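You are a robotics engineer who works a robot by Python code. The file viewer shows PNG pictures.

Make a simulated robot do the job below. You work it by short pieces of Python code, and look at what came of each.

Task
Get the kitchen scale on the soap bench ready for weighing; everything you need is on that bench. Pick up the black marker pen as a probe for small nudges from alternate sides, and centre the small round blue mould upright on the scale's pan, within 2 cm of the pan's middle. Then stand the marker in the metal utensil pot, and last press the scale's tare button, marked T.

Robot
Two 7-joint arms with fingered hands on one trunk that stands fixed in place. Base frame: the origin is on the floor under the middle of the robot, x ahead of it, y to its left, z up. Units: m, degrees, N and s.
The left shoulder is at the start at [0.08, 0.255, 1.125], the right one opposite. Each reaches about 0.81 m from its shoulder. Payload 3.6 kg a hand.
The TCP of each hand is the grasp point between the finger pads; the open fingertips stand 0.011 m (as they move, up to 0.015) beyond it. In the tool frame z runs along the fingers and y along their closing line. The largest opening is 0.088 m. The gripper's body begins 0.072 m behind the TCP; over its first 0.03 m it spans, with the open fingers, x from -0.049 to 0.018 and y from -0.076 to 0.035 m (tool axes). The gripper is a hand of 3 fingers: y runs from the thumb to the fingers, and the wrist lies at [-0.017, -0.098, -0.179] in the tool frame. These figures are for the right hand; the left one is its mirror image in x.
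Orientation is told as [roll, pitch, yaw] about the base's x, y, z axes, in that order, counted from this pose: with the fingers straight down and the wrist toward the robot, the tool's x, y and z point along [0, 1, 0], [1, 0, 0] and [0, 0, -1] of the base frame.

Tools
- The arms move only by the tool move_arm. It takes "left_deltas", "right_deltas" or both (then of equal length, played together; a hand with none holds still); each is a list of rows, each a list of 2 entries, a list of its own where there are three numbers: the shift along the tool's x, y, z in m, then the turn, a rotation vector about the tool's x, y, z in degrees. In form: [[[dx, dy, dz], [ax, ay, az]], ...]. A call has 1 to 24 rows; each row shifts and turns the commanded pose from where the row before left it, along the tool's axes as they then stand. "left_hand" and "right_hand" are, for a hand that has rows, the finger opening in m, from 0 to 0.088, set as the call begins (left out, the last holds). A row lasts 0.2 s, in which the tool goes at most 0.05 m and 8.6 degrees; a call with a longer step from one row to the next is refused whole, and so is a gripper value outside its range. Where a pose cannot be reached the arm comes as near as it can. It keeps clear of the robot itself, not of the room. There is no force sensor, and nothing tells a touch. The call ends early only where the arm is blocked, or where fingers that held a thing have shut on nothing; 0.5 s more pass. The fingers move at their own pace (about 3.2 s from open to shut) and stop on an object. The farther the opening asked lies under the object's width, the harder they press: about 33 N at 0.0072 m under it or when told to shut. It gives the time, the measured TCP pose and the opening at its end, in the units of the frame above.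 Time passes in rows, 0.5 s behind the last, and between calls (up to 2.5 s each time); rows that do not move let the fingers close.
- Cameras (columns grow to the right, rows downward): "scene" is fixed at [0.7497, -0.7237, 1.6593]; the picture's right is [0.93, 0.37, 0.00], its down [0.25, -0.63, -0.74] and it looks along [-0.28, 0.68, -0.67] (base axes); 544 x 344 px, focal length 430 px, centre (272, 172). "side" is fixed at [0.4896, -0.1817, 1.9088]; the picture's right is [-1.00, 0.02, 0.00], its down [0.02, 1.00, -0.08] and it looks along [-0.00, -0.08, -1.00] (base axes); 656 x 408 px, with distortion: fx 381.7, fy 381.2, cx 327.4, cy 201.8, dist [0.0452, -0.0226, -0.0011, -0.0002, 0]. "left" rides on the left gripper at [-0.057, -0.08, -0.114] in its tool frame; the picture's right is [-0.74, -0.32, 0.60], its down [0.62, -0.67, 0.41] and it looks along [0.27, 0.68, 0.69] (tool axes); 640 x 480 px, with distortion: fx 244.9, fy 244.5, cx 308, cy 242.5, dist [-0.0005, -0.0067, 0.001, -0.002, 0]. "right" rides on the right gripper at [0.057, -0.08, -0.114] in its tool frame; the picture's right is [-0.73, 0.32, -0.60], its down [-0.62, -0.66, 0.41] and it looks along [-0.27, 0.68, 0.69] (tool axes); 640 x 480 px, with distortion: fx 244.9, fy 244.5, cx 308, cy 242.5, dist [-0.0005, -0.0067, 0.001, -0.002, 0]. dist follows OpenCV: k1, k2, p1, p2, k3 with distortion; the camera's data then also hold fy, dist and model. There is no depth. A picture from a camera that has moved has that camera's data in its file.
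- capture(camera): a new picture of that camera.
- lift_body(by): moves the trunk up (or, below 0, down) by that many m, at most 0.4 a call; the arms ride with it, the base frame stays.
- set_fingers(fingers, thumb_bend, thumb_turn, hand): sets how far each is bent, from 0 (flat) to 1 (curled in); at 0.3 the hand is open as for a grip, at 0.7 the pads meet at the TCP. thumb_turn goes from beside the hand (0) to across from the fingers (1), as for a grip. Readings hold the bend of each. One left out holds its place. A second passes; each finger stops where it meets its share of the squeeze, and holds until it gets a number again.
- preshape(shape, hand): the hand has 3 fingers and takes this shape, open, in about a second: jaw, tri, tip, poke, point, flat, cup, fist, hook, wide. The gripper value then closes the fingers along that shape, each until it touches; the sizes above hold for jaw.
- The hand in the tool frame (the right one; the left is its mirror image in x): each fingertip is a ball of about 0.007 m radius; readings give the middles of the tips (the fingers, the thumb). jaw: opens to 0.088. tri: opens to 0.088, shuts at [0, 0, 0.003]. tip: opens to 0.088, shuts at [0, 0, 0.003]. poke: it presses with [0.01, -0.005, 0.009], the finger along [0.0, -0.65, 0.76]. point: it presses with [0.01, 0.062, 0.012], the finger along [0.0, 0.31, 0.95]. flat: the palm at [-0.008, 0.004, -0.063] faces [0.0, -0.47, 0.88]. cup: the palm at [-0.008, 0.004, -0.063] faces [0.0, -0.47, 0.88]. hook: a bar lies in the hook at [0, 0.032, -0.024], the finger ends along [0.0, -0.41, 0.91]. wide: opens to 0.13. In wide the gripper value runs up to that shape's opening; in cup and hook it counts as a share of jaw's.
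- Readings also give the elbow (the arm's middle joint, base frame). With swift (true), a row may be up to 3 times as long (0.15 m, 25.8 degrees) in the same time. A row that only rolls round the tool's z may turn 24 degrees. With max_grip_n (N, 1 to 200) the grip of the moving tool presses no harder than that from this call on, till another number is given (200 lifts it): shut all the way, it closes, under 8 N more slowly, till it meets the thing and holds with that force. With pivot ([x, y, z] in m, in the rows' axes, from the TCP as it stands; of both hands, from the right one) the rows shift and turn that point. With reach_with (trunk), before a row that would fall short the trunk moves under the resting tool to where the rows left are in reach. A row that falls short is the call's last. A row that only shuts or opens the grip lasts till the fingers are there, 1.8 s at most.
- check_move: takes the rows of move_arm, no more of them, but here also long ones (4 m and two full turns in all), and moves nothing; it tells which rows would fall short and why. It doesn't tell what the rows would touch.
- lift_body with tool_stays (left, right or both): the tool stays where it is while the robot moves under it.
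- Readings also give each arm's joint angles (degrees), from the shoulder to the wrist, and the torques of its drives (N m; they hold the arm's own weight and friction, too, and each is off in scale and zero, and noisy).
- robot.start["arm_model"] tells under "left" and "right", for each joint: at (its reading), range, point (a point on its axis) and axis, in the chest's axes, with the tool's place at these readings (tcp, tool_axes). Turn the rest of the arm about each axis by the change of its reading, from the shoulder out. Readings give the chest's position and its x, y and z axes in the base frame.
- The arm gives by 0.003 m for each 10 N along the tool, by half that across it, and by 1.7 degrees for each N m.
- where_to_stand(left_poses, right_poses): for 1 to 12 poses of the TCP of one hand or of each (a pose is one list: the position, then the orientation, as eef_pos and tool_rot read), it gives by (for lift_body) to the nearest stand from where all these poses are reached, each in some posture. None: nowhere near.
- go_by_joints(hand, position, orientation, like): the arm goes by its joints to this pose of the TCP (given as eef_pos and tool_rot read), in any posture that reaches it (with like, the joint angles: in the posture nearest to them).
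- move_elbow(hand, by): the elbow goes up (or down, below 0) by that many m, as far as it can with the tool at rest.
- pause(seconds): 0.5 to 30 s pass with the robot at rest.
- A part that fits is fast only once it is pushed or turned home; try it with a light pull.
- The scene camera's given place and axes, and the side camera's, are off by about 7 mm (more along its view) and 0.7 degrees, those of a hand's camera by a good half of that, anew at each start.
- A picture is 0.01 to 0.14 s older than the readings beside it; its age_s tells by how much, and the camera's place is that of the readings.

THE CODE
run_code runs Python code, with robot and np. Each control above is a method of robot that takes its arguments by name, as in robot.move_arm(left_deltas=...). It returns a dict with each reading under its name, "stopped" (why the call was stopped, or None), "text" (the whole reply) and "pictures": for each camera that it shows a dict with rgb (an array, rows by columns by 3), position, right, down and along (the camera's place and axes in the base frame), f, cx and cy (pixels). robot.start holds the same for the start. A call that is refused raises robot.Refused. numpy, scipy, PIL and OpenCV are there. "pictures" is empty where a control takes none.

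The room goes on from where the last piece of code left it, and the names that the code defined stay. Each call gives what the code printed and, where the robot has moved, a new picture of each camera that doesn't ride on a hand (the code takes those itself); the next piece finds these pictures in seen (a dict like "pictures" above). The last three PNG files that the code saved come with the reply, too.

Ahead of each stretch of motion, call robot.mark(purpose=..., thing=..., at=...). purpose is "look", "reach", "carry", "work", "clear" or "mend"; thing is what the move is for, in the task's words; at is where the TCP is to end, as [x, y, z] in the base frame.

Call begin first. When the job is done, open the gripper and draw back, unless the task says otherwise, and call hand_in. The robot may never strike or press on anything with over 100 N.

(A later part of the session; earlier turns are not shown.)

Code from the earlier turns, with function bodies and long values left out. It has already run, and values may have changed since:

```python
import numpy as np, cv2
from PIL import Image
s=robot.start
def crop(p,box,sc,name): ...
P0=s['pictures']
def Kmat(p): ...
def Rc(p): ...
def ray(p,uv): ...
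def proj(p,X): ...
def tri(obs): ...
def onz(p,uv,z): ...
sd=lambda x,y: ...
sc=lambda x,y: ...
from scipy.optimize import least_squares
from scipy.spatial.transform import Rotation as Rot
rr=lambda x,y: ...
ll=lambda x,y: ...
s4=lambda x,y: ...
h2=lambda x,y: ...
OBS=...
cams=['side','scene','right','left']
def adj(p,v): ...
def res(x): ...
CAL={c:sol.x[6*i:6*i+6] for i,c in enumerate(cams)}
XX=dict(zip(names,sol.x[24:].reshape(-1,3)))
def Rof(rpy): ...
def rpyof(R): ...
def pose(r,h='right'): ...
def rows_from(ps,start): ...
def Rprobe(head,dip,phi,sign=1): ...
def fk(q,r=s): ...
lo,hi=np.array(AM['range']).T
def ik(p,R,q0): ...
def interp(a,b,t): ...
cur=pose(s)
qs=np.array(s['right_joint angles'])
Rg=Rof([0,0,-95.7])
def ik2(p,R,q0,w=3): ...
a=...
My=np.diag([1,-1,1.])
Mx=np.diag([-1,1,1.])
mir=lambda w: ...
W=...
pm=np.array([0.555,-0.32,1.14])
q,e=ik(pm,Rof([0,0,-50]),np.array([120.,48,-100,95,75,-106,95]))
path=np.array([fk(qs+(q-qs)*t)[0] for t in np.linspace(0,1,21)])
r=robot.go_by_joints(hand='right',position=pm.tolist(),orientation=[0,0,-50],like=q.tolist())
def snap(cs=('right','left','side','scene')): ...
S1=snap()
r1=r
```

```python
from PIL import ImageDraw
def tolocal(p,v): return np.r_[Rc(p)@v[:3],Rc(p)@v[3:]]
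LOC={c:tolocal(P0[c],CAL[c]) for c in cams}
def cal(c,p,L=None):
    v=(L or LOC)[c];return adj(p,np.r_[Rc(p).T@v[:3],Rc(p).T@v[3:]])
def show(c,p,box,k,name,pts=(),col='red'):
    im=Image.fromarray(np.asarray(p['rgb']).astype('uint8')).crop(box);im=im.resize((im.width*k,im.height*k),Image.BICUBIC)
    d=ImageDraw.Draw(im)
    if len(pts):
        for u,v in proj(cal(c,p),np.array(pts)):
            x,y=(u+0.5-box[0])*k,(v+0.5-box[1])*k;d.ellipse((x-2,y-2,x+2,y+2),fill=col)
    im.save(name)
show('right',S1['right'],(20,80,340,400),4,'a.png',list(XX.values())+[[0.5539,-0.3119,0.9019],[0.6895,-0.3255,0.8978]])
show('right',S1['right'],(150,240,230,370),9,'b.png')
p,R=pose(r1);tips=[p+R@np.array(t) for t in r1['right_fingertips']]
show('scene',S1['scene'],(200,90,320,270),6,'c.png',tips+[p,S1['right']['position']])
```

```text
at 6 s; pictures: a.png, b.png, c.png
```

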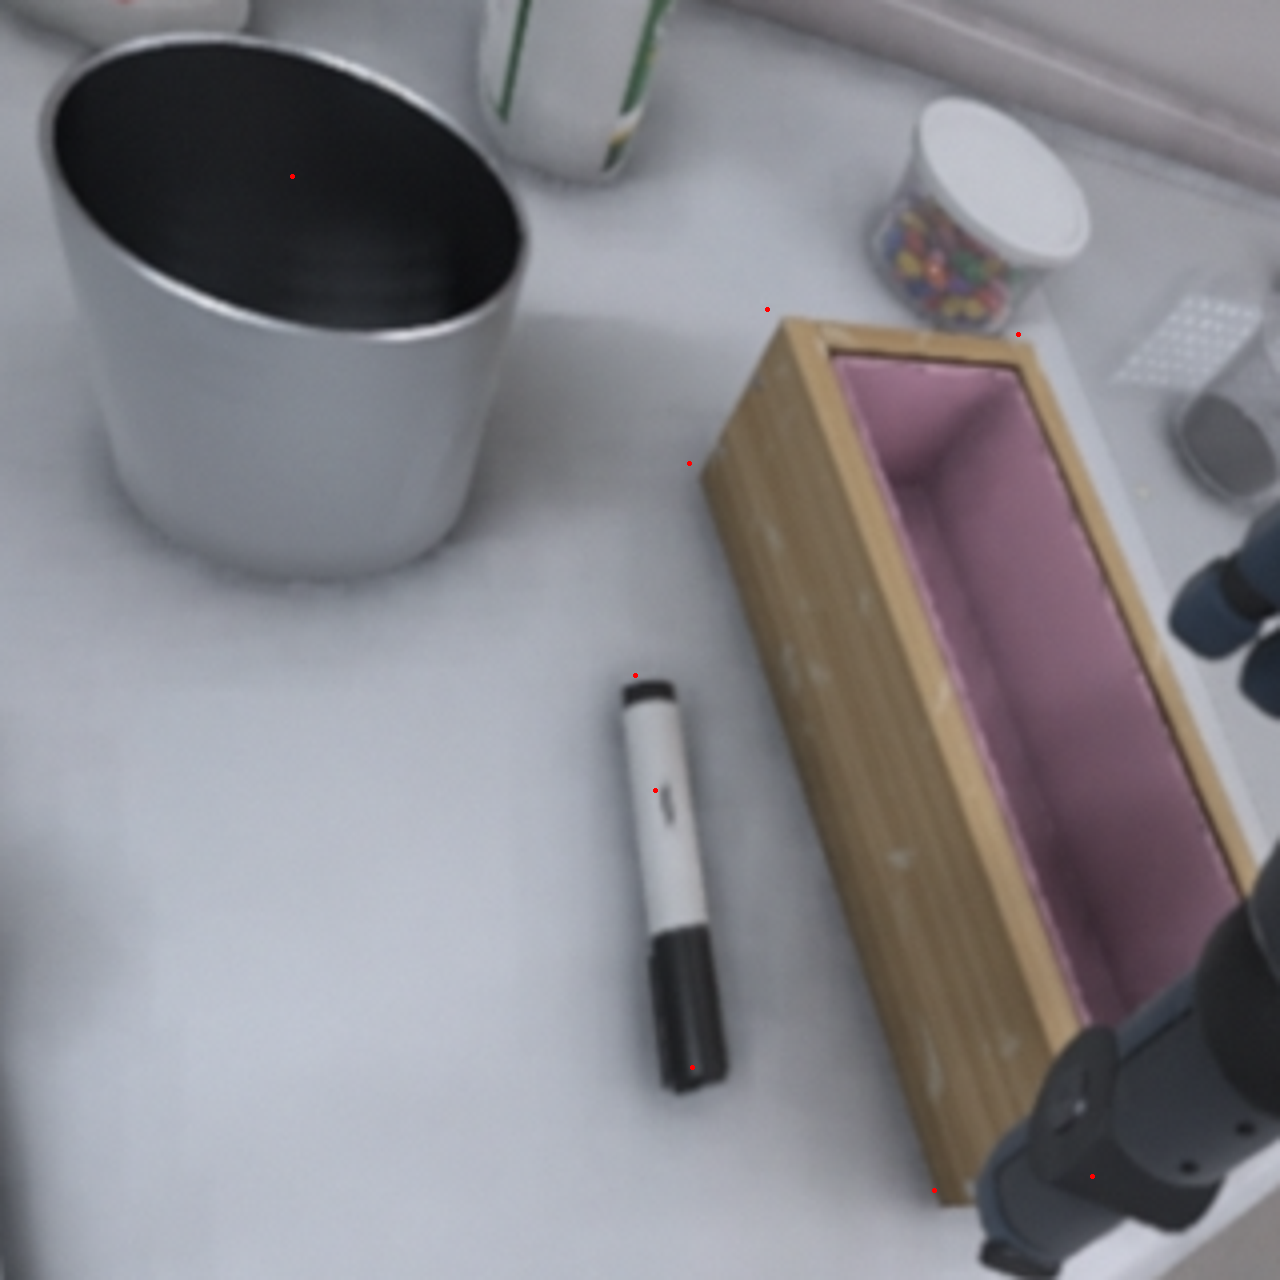

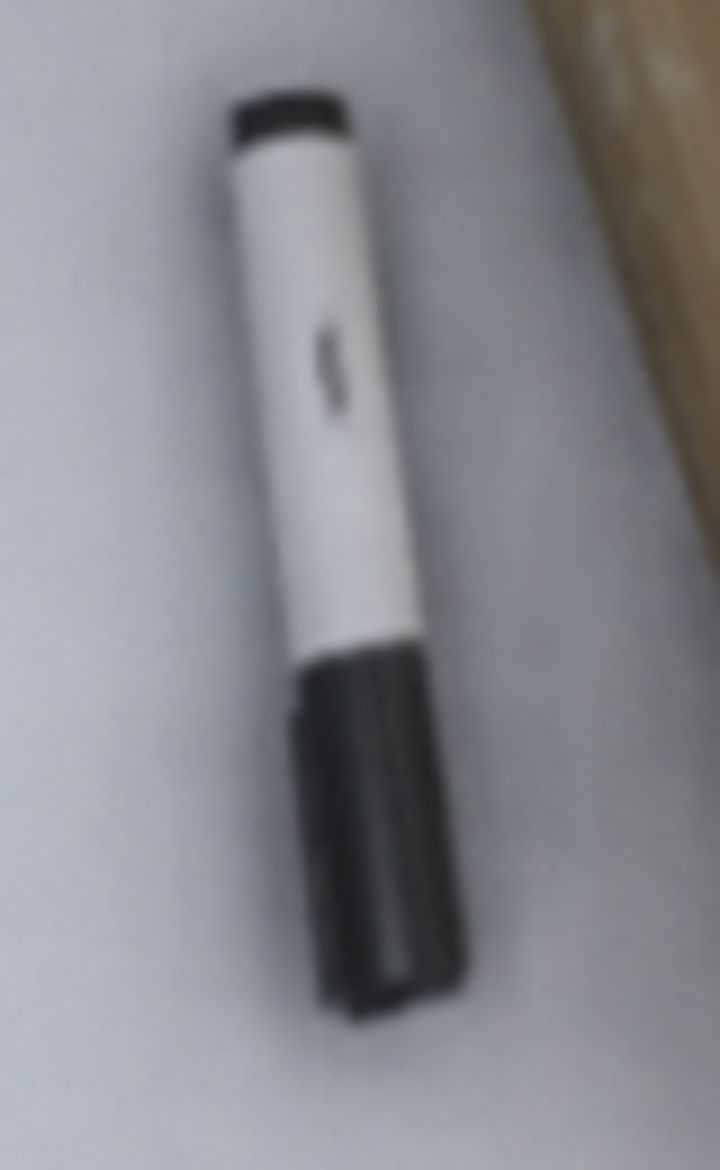

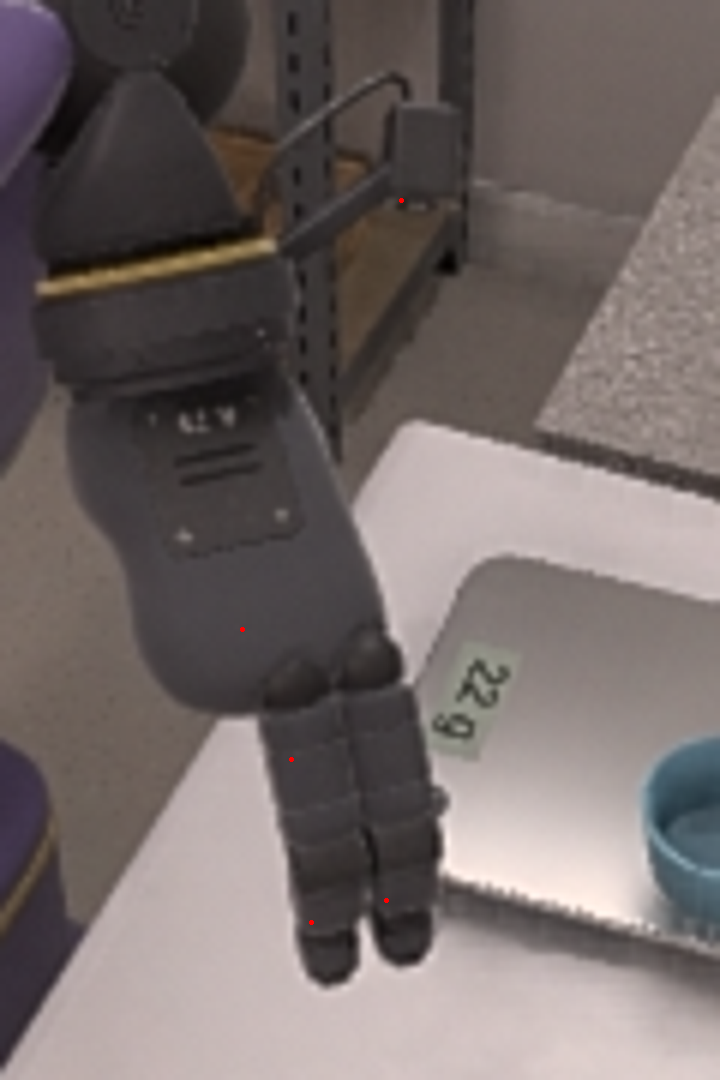

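```python
VIEWS={c+'0':(c,P0[c]) for c in cams}
VIEWS['right1']=('right',S1['right']);VIEWS['scene1']=('scene',S1['scene'])
O={n:{c+'0':uv for c,uv in d.items()} for n,d in OBS.items()}
f1=lambda x,y:(20+x/4-0.5,80+y/4-0.5)
for n,uv in dict(boxA=f1(784,317),boxD=f1(1032,342),boxAlow=f1(700,476),boxBlow=f1(941,1204),mlabel=f1(667,805)).items(): O[n]['right1']=uv
g=lambda x,y:(200+x/6-0.5,90+y/6-0.5)
KN=[('scene1',tips[0],g(403,936),1.0),('scene1',tips[1],g(329,955),1.0)]
def BA(verbose=True):
    names=list(O);hv=[v for v in VIEWS if VIEWS[v][0]=='right']
    X0=np.array([tri([(VIEWS[v][1],uv) for v,uv in O[n].items()])[0] for n in names])
    n0=24+6*len(hv)
    def build(x):
        L={c:x[6*i:6*i+6] for i,c in enumerate(cams)}
        C={v:cal(c,p,L) for v,(c,p) in VIEWS.items()}
        for i,v in enumerate(hv): C[v]=adj(C[v],x[24+6*i:30+6*i])
        return L,C,x[n0:].reshape(-1,3)
    def res(x):
        L,C,X=build(x);r=[]
        for j,n in enumerate(names):
            for v,uv in O[n].items(): r+=list((proj(C[v],X[j])[0]-uv)/(0.5 if n not in('corner','lye','pot') else 1.2))
        for v,Y,uv,sg in KN: r+=list((proj(C[v],Y)[0]-uv)/sg)
        for i,c in enumerate(cams):
            k=1 if i<2 else 0.55
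            r+=list(L[c][:3]/(np.array([0.004,0.004,0.007])*k))+list(L[c][3:]/np.radians(0.45*k))
        for i in range(len(hv)): r+=list(x[24+6*i:27+6*i]/0.0007)+list(x[27+6*i:30+6*i]/np.radians(0.12))
        return np.array(r)
    so=least_squares(res,np.r_[np.zeros(n0),X0.ravel()],x_scale=0.01)
    L,C,X=build(so.x);sg=np.sqrt(np.diag(np.linalg.inv(so.jac.T@so.jac)))[n0:].reshape(-1,3)
    print('cost',so.cost)
    for c in cams: print(c,(L[c][:3]*1000).round(1),np.degrees(L[c][3:]).round(2))
    for i,v in enumerate(hv): print(v,(so.x[24+6*i:27+6*i]*1000).round(1),np.degrees(so.x[27+6*i:30+6*i]).round(2))
    for j,n in enumerate(names): print(n,X[j].round(4),(sg[j]*1000).round(1),max(np.abs(proj(C[v],X[j])[0]-uv).max() for v,uv in O[n].items()).round(1))
    for v,Y,uv,_ in KN: print(v,(proj(C[v],Y)[0]-uv).round(1))
    return L,C,dict(zip(names,X))
LOC,CV,XX=BA()
def tipsof(r,h='right'):
    p,R=pose(r,h);return [p+R@np.array(t) for t in r[h+'_fingertips']]
show('right',S1['right'],(240,180,400,420),5,'a.png',tipsof(r1))
show('left',P0['left'],(240,180,400,420),5,'b.png',tipsof(s,'left'))
show('scene',P0['scene'],(100,0,340,170),5,'c.png',tipsof(s,'left')+tipsof(s))
```

```text
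cost 16.82445948297243
side [-0.8 -2.1  8.6] [ 0.13  0.05 -0.2 ]
scene [0.7 0.5 1.8] [-0.26  0.25 -0.01]
right [-3.1 -2.1 -6.4] [ 0.27 -0.19  0.02]
left [ 0.8 -1.  -6.6] [0.12 0.25 0.03]
right0 [-0.2  0.3  0.1] [ 0.06 -0.01  0.  ]
right1 [ 0.1 -0.  -0.1] [-0.01 -0.    0.05]
T [ 0.5157 -0.1385  0.922 ] [1.4 1.7 2.9] 0.3
mould [ 0.6287 -0.125   0.9512] [1.4 1.7 2.8] 0.4
pot [ 0.7739 -0.2415  1.0248] [2.  1.9 3.1] 0.8
logo [ 0.6871 -0.0731  0.9212] [1.7 2.  3.2] 0.2
disp [ 0.5121 -0.0842  0.9213] [1.4 1.8 3.1] 0.2
boxA [ 0.7727 -0.364   1.0025] [1.4 1.5 2.3] 0.3
boxB [ 0.4806 -0.3763  1.003 ] [1.3 1.3 2.4] 0.6
boxC [ 0.4849 -0.481   1.0032] [1.4 1.4 2.4] 0.2
boxD [ 0.7774 -0.4701  1.0023] [2.  1.9 2.9] 0.4
boxAlow [ 0.7734 -0.3643  0.903 ] [2.4 2.  4.1] 0.3
boxBlow [ 0.4816 -0.3751  0.903 ] [1.4 1.5 3.3] 0.4
mlabel [ 0.6359 -0.3171  0.9185] [1.4 1.5 3.2] 0.2
corner [0.4193 0.0766 0.9044] [2.2 3.5 6.8] 1.0
lye [ 0.9768 -0.2079  1.064 ] [2.8 2.3 3.3] 0.7
scene1 [-0.1 -0.4]
scene1 [-0.2  0. ]
at 6 s; pictures: a.png, b.png, c.png
```

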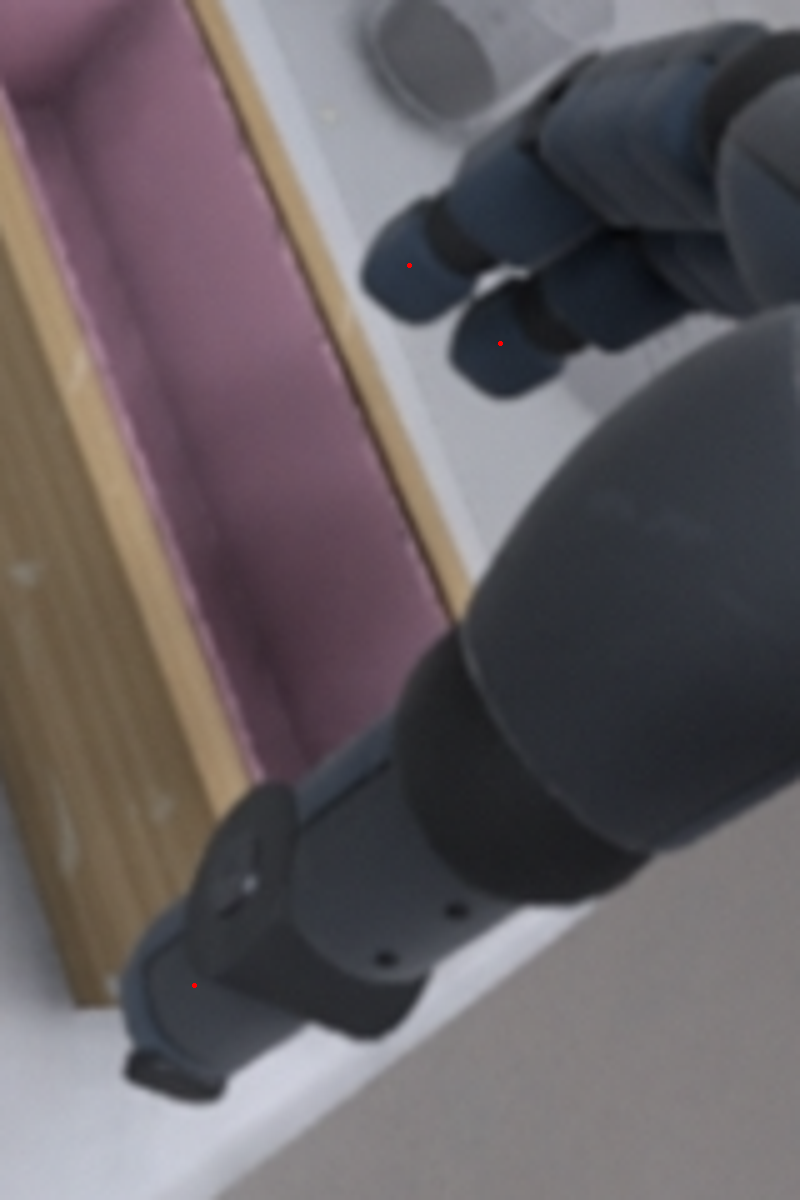

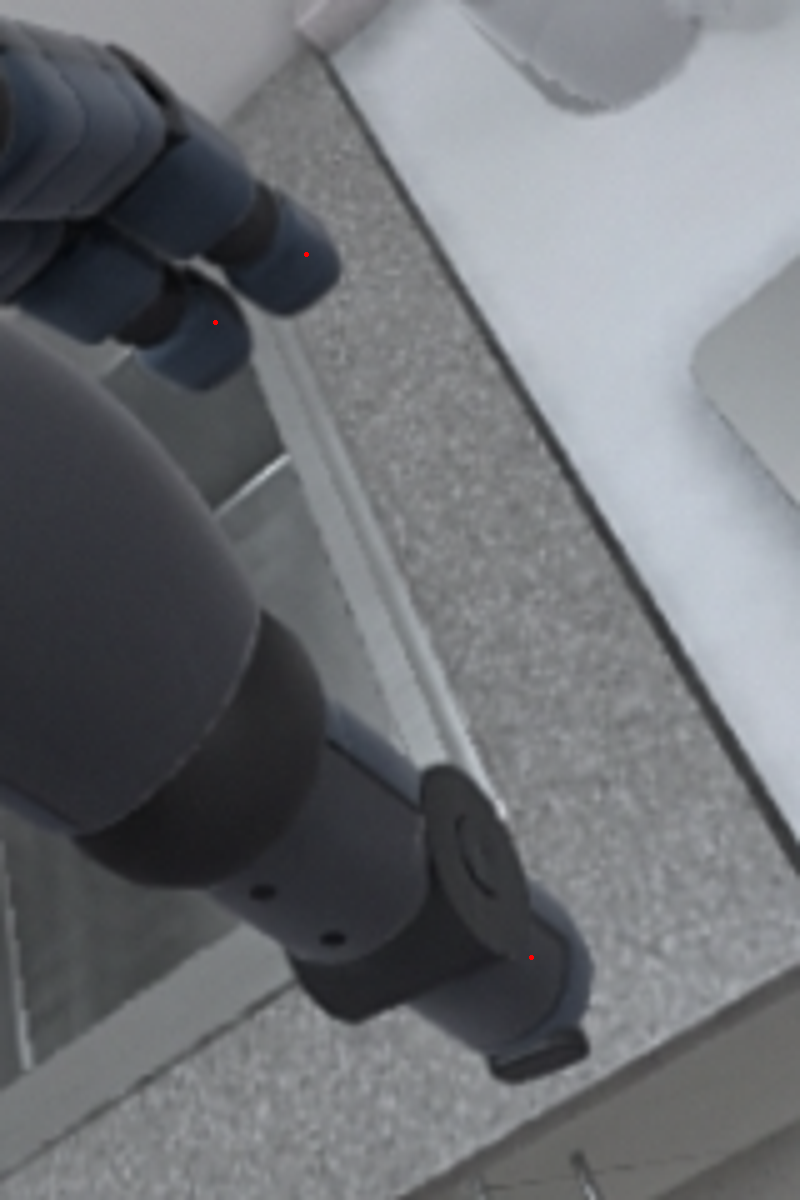

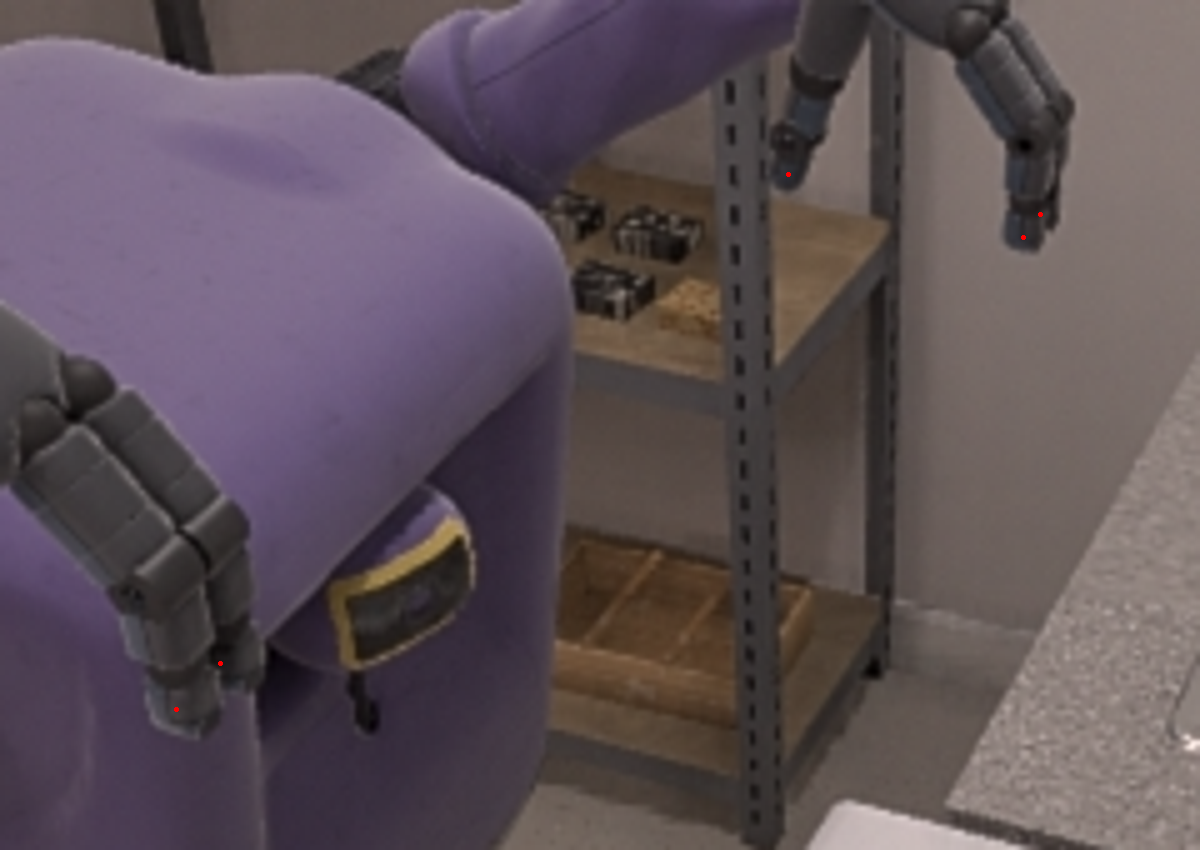

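```python
def marker_est():
    a=tri([(CV['side0'],sd(676,431)),(CV['right0'],rr(769,626)),(CV['left0'],ll(928,698)),(CV['scene0'],s4(415,574)),(CV['right1'],f1(696,1078))])
    b=tri([(CV['side0'],sd(417,409)),(CV['right0'],rr(920,489)),(CV['left0'],ll(655,534)),(CV['right1'],f1(648,688))])
    return a,b
print(marker_est())
(ca,_),(ta,_)=marker_est();dm=ta-ca;dm[2]=0;dm/=np.linalg.norm(dm);hd=np.degrees(np.arctan2(dm[1],dm[0]));print(hd)
ease=lambda t:t*t*(3-2*t)
def seg(a,b,n): return [interp(a,b,ease(t)) for t in np.linspace(0,1,n+1)[1:]]
def brief(r):
    for k in('stopped','clock','right_eef_pos','right_tool_rot','right_width','right_fingertips','right_joint angles','right_joint torques','right_elbow'): print(k,r[k])
CMD=(pm,Rof([0,0,-50]))
def go(ps,**kw):
    global CMD
    rows=rows_from(ps,CMD)
    t=robot.check_move(right_deltas=rows)['text'].split('\n')[0]
    assert 'every row' in t,t
    r=robot.move_arm(right_deltas=rows,**kw);CMD=ps[-1]
    brief(r);print('cmd',CMD[0].round(4),rpyof(CMD[1]).round(1));print(r['text'].split('clock')[0]);return r
Rg=Rof([0,0,hd-90]);pg=ca+dm*0.022
robot.mark(purpose='reach',thing='black marker pen',at=[float(pg[0]),float(pg[1]),0.916])
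r2=go(seg(CMD,(np.array([pg[0],pg[1]+0.003,0.96]),Rg),16),right_hand=0.04)
S2=snap()
show('right',S2['right'],(0,0,640,480),2,'a.png',tipsof(r2)+[ca,ta]+list(XX.values()))
show('left',S2['left'],(480,90,640,250),7,'b.png',tipsof(r2)+[ca,ta])
```

```text
((array([ 0.5487, -0.3091,  0.9124]), [0.002, 0.0004, 0.001, 0.0009, 0.0025]), (array([ 0.6812, -0.3227,  0.9099]), [0.0006, 0.0003, 0.0005, 0.0002]))
-5.8604024691227075
stopped None
clock 9.3
right_eef_pos [0.5702, -0.3078, 0.9591]
right_tool_rot [0.0, 0.2, -96.1]
right_width 0.0394
right_fingertips [[0.0094, 0.0277, 0.0031], [-0.0103, 0.0265, 0.0027], [0.0002, -0.0278, 0.0023]]
right_joint angles [117.8, 31.7, -116.6, 84.9, 85.9, -105.5, 143.1]
right_joint torques [14.42, -1.91, 3.98, -2.15, -0.23, -0.55, 0.08]
right_elbow [0.3467, -0.3973, 1.2049]
cmd [ 0.5706 -0.3083  0.96  ] [  0.    0.  -95.9]
at 9 s; pictures: scene, side, a.png, b.png
```

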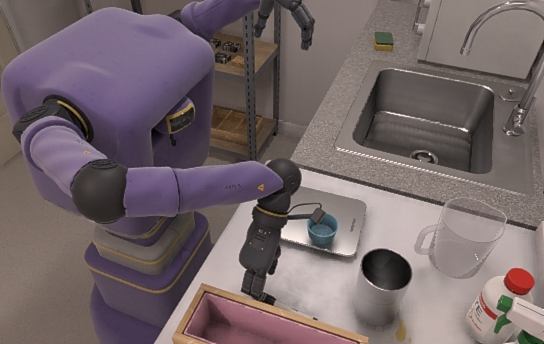

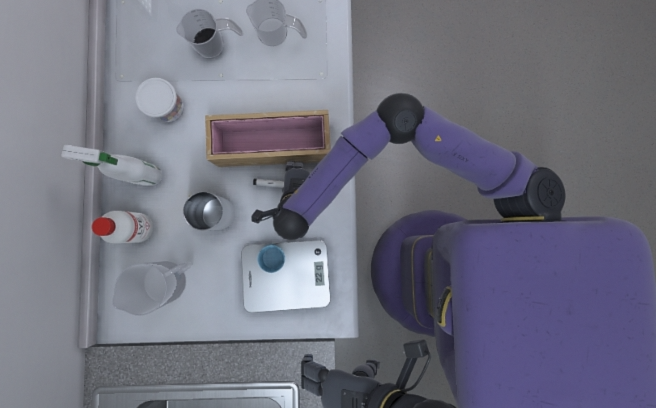

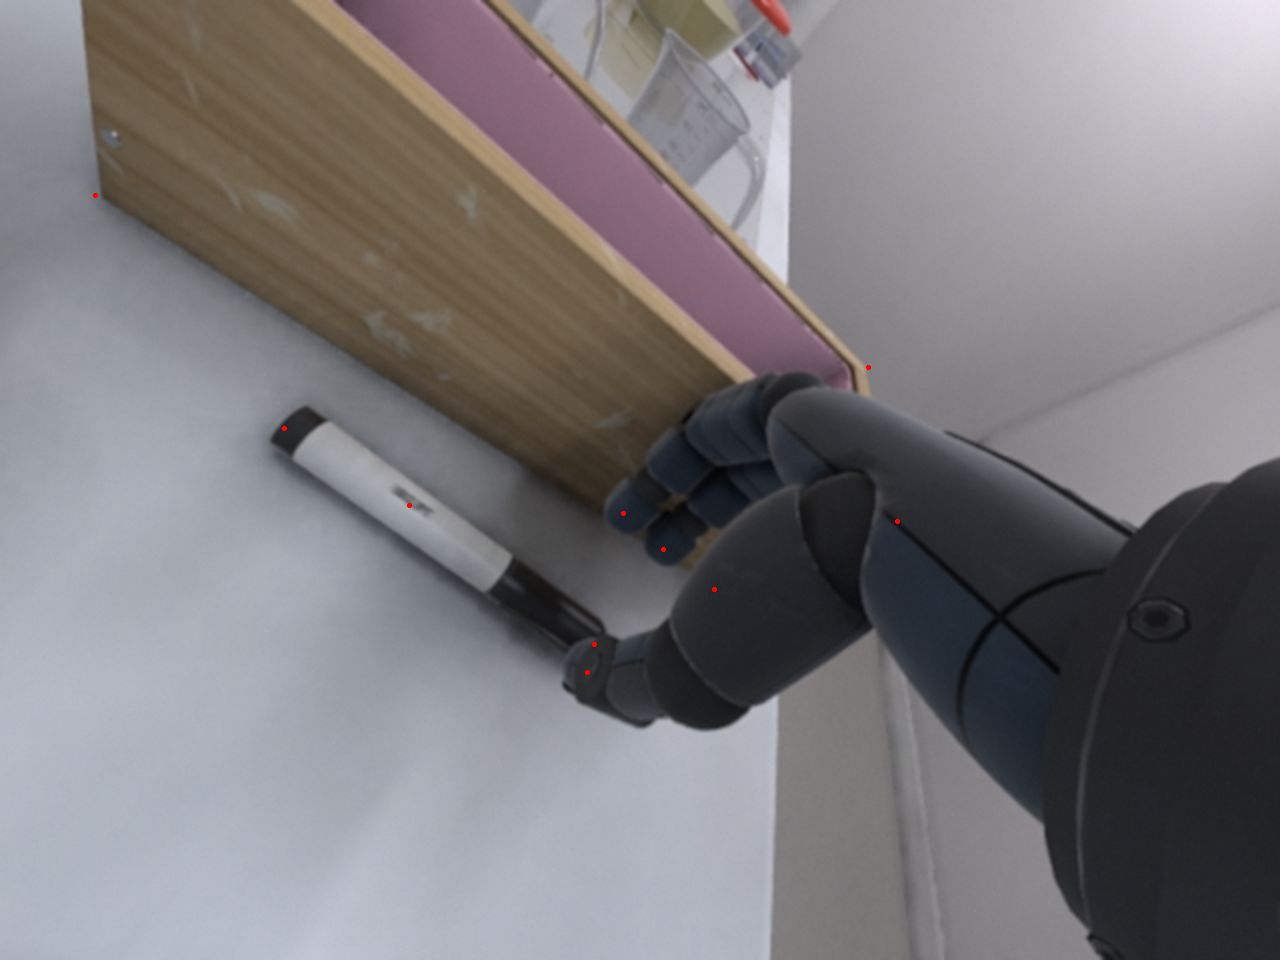

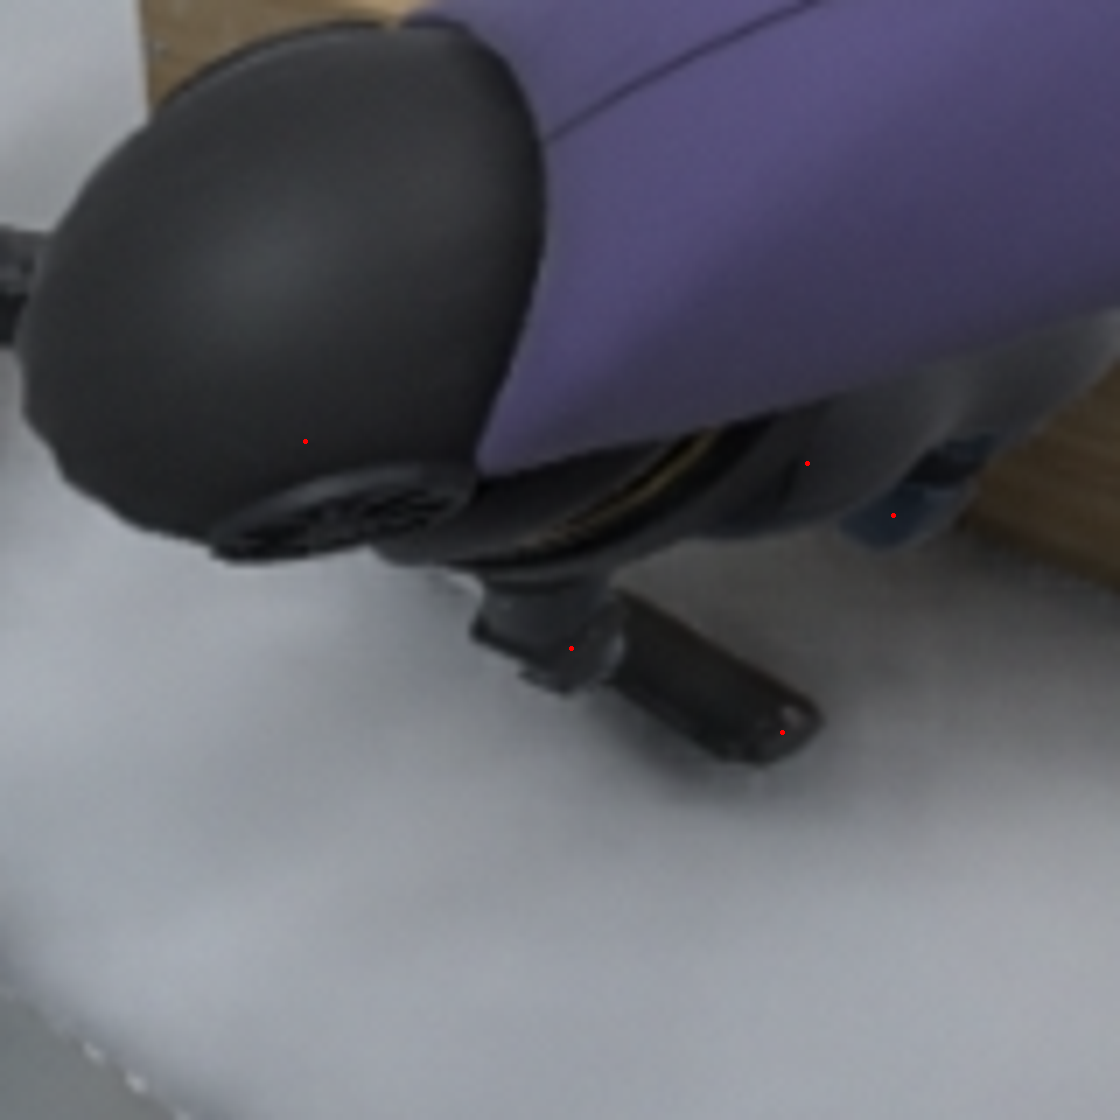

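```python
VIEWS['right2']=('right',S2['right']);VIEWS['left2']=('left',S2['left'])
O['boxAlow']['right2']=h2(102,197);O['mlabel']['right2']=h2(412,501);O['boxC']['right2']=h2(866,368)
O['spot1']=dict(right2=h2(431,320),right1=f1(817,673),left0=ll(785,420))
O['spot2']=dict(right2=h2(613,421),right1=f1(900,857),left0=ll(984,463))
O['spot3']=dict(right2=h2(469,202),right1=f1(865,600),left0=ll(779,333))
k5=lambda x,y:(240+x/5-0.5,180+y/5-0.5);k6=lambda x,y:(100+x/5-0.5,y/5-0.5)
t2=tipsof(r2);t1=tipsof(r1);tl=tipsof(s,'left');t0=tipsof(s)
KN=KN[:2]+[('right2',t2[0],h2(625,512),1.5),('right2',t2[1],h2(666,545),1.5),('right1',t1[0],k5(412,274),1.5),('right1',t1[1],k5(498,350),1.5),
 ('left0',tl[0],k5(292,265),2),('left0',tl[1],k5(203,340),2),('left2',t2[1],(480+885/7-.5,90+520/7-.5),1.2),
 ('scene0',tl[2],k6(788,175),0.8),('scene0',tl[0],k6(1024,236),0.8),('scene0',t0[1],k6(187,708),1.5)]
LOC,CV,XX=BA()
print(marker_est())
# fit the marker as a cylinder to its outline
show('right',S2['right'],(120,180,360,360),5,'a.png',tipsof(r2))
edges=[('right2',h2(329,421),0),('right2',h2(293,458),0),('right2',h2(513,558),0),('right2',h2(484,593),0),
('right1',(150+233/9-.5,240+160/9-.5),0),('right1',(150+356/9-.5,240+150/9-.5),0),('right1',(150+288/9-.5,240+650/9-.5),0),('right1',(150+423/9-.5,240+630/9-.5),0),
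('left0',ll(683,527),0),('left0',ll(652,558),0),('left0',ll(831,614),0),('left0',ll(797,650),0),('side0',sd(440,394),0),('side0',sd(437,428),0),('side0',sd(580,405),0),('side0',sd(577,441),0),
('right0',rr(905,486),0),('right0',rr(924,507),0),('right0',rr(820,561),0),('right0',rr(840,582),0)]
def fr(x):
    a=np.array([0.6,x[0],x[1]]);d=np.array([np.cos(x[2]),np.sin(x[2]),0]);out=[]
    for v,uv,_ in edges:
        o,w=ray(CV[v],uv);n=np.cross(w,d);n/=np.linalg.norm(n);out.append((abs((a-o)@n)-x[3])*1000)
    return out
so=least_squares(fr,[-0.314,0.91,-0.1,0.009],x_scale=0.01);print(so.x,np.degrees(so.x[2]),np.round(so.fun,1))
```

```text
cost 23.574167244703368
side [-0.6 -1.9  8.7] [ 0.19  0.03 -0.15]
scene [0.2 0.5 0.4] [-0.3   0.26  0.01]
right [-3.4 -2.1 -6.8] [ 0.22 -0.07 -0.  ]
left [ 2.3 -2.3 -6.6] [0.08 0.2  0.11]
right0 [-0.2  0.3  0. ] [ 0.07  0.   -0.03]
right1 [ 0.5 -0.4 -0.1] [-0.08  0.02  0.06]
right2 [0.1 0.5 0.1] [ 0.01 -0.02  0.02]
T [ 0.5157 -0.1395  0.922 ] [0.8 0.8 1.9] 0.3
mould [ 0.6287 -0.1261  0.9512] [1.  0.8 1.8] 0.5
pot [ 0.774  -0.2425  1.0247] [1.7 1.4 2.4] 1.0
logo [ 0.6873 -0.0742  0.9211] [1.1 1.  2.1] 0.2
disp [ 0.5123 -0.0853  0.9213] [0.9 0.9 2. ] 0.1
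boxA [ 0.7728 -0.3651  1.0021] [1.  0.9 1.3] 0.5
boxB [ 0.4804 -0.3771  1.0027] [0.8 0.9 1.6] 0.6
boxC [ 0.4845 -0.4818  1.0022] [0.8 0.9 1. ] 0.4
boxD [ 0.7777 -0.4715  1.0016] [1.5 1.6 1.9] 0.3
boxAlow [ 0.774  -0.3661  0.9009] [1.7 1.5 2.4] 0.4
boxBlow [ 0.4813 -0.376   0.9033] [0.8 1.1 2.4] 0.3
mlabel [ 0.6362 -0.3183  0.9179] [0.6 0.8 1.5] 0.3
corner [0.4196 0.0754 0.9046] [1.7 2.6 5.9] 1.0
lye [ 0.9771 -0.2091  1.0638] [2.1 1.7 2.5] 0.9
spot1 [ 0.6663 -0.3696  0.943 ] [0.7 1.3 1.6] 0.5
spot2 [ 0.5929 -0.3723  0.9552] [0.6 1.  1.2] 0.1
spot3 [ 0.6717 -0.3689  0.9899] [0.7 1.2 1.2] 0.1
scene1 [ 0.2 -0.8]
scene1 [ 0.1 -0.4]
right2 [-0.2  0.2]
right2 [-0.9  1.3]
right1 [-0.7 -1.1]
right1 [ 0.3 -0.7]
left0 [ 1.3 -0.5]
left0 [ 0.9 -1.9]
left2 [ 0.7 -0.3]
scene0 [ 0.1 -0.1]
scene0 [0.  0.2]
scene0 [-1.4  0.2]
((array([ 0.5486, -0.3101,  0.9121]), [0.0019, 0.0004, 0.001, 0.0009, 0.0024]), (array([ 0.6813, -0.3238,  0.9093]), [0.0006, 0.0003, 0.0005, 0.0003]))
[-0.31560832  0.90902638 -0.1058728   0.00852126] -6.0660644354342415 [ 0.1 -0.7 -0.2 -0.4 -0.  -0.   0.5 -0.  -0.8 -0.1  0.1 -0.5 -0.2  1.
  0.8  1.1 -0.3  0.7 -0.5 -0.3]
at 9 s; pictures: a.png
```

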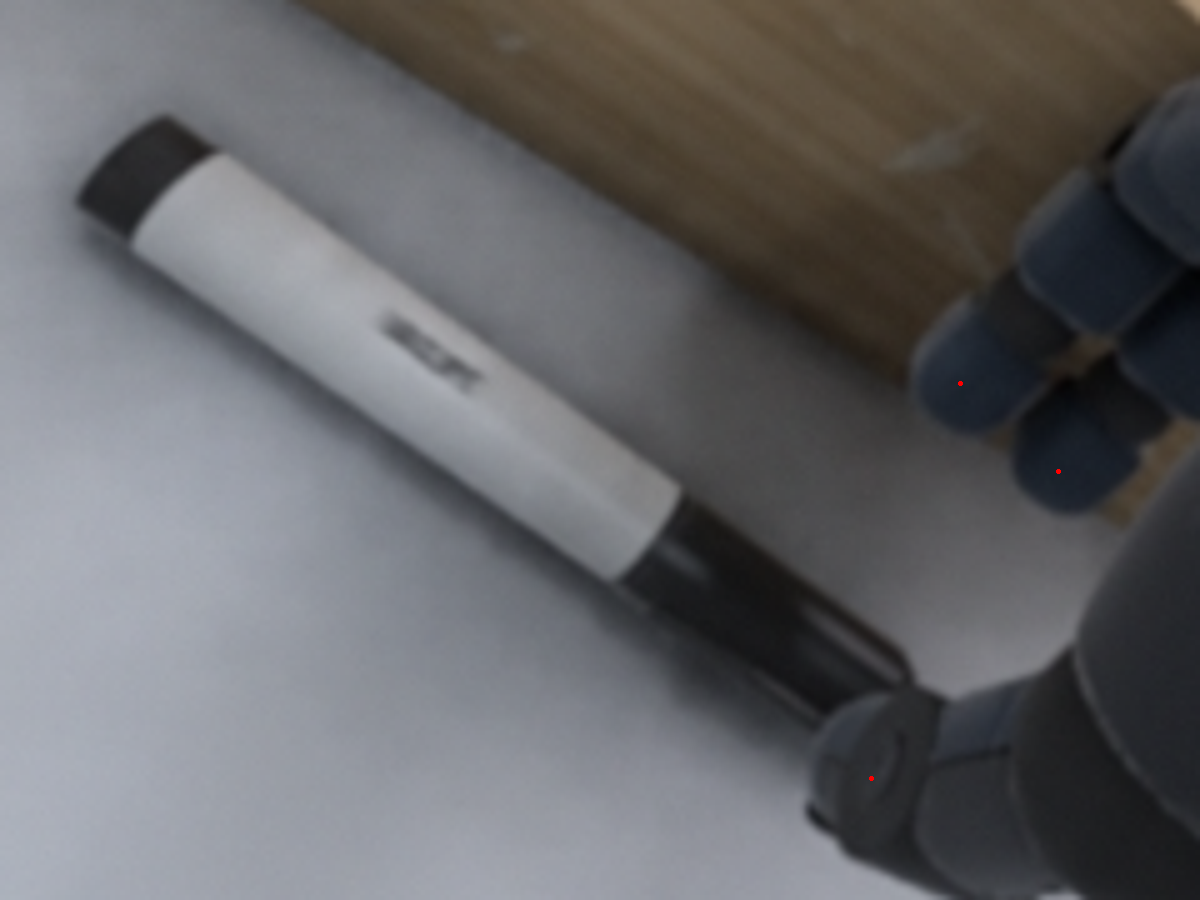

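```python
pg=np.array([0.5703,-0.3123,0.913])
robot.mark(purpose='reach',thing='black marker pen',at=pg.tolist())
r3=go(seg(CMD,(pg,Rg),6))
if r3['stopped'] is None and abs(r3['right_eef_pos'][2]-0.912)<0.003:
    r3=go([CMD]*3,right_hand=0.0,max_grip_n=16)
S3=snap()
show('right',S3['right'],(60,100,420,380),3,'a.png',tipsof(r3))
show('left',S3['left'],(480,90,640,250),7,'b.png',tipsof(r3))
```

```text
stopped None
clock 10.7
right_eef_pos [0.5688, -0.3123, 0.9138]
right_tool_rot [0.0, 0.2, -96.0]
right_width 0.0394
right_fingertips [[0.0094, 0.0277, 0.0031], [-0.0103, 0.0265, 0.0027], [0.0002, -0.0278, 0.0023]]
right_joint angles [114.0, 31.4, -119.3, 84.9, 84.0, -100.8, 145.3]
right_joint torques [14.68, -0.75, 3.63, -1.75, -0.36, -0.4, 0.13]
right_elbow [0.352, -0.3962, 1.1849]
cmd [ 0.5703 -0.3123  0.913 ] [  0.    0.  -95.9]

stopped None
clock 12.7
right_eef_pos [0.5688, -0.3125, 0.9137]
right_tool_rot [0.0, 0.2, -96.0]
right_width 0.0165
right_fingertips [[0.0098, 0.0135, 0.0033], [-0.0102, 0.0139, 0.0021], [0.0002, -0.018, 0.0021]]
right_joint angles [114.0, 31.5, -119.3, 84.9, 84.0, -100.8, 145.3]
right_joint torques [14.82, -1.36, 3.76, -1.77, -0.32, -0.46, 0.07]
right_elbow [0.352, -0.3962, 1.1849]
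cmd [ 0.5703 -0.3123  0.913 ] [  0.    0.  -95.9]
at 13 s; pictures: scene, side, a.png, b.png
```

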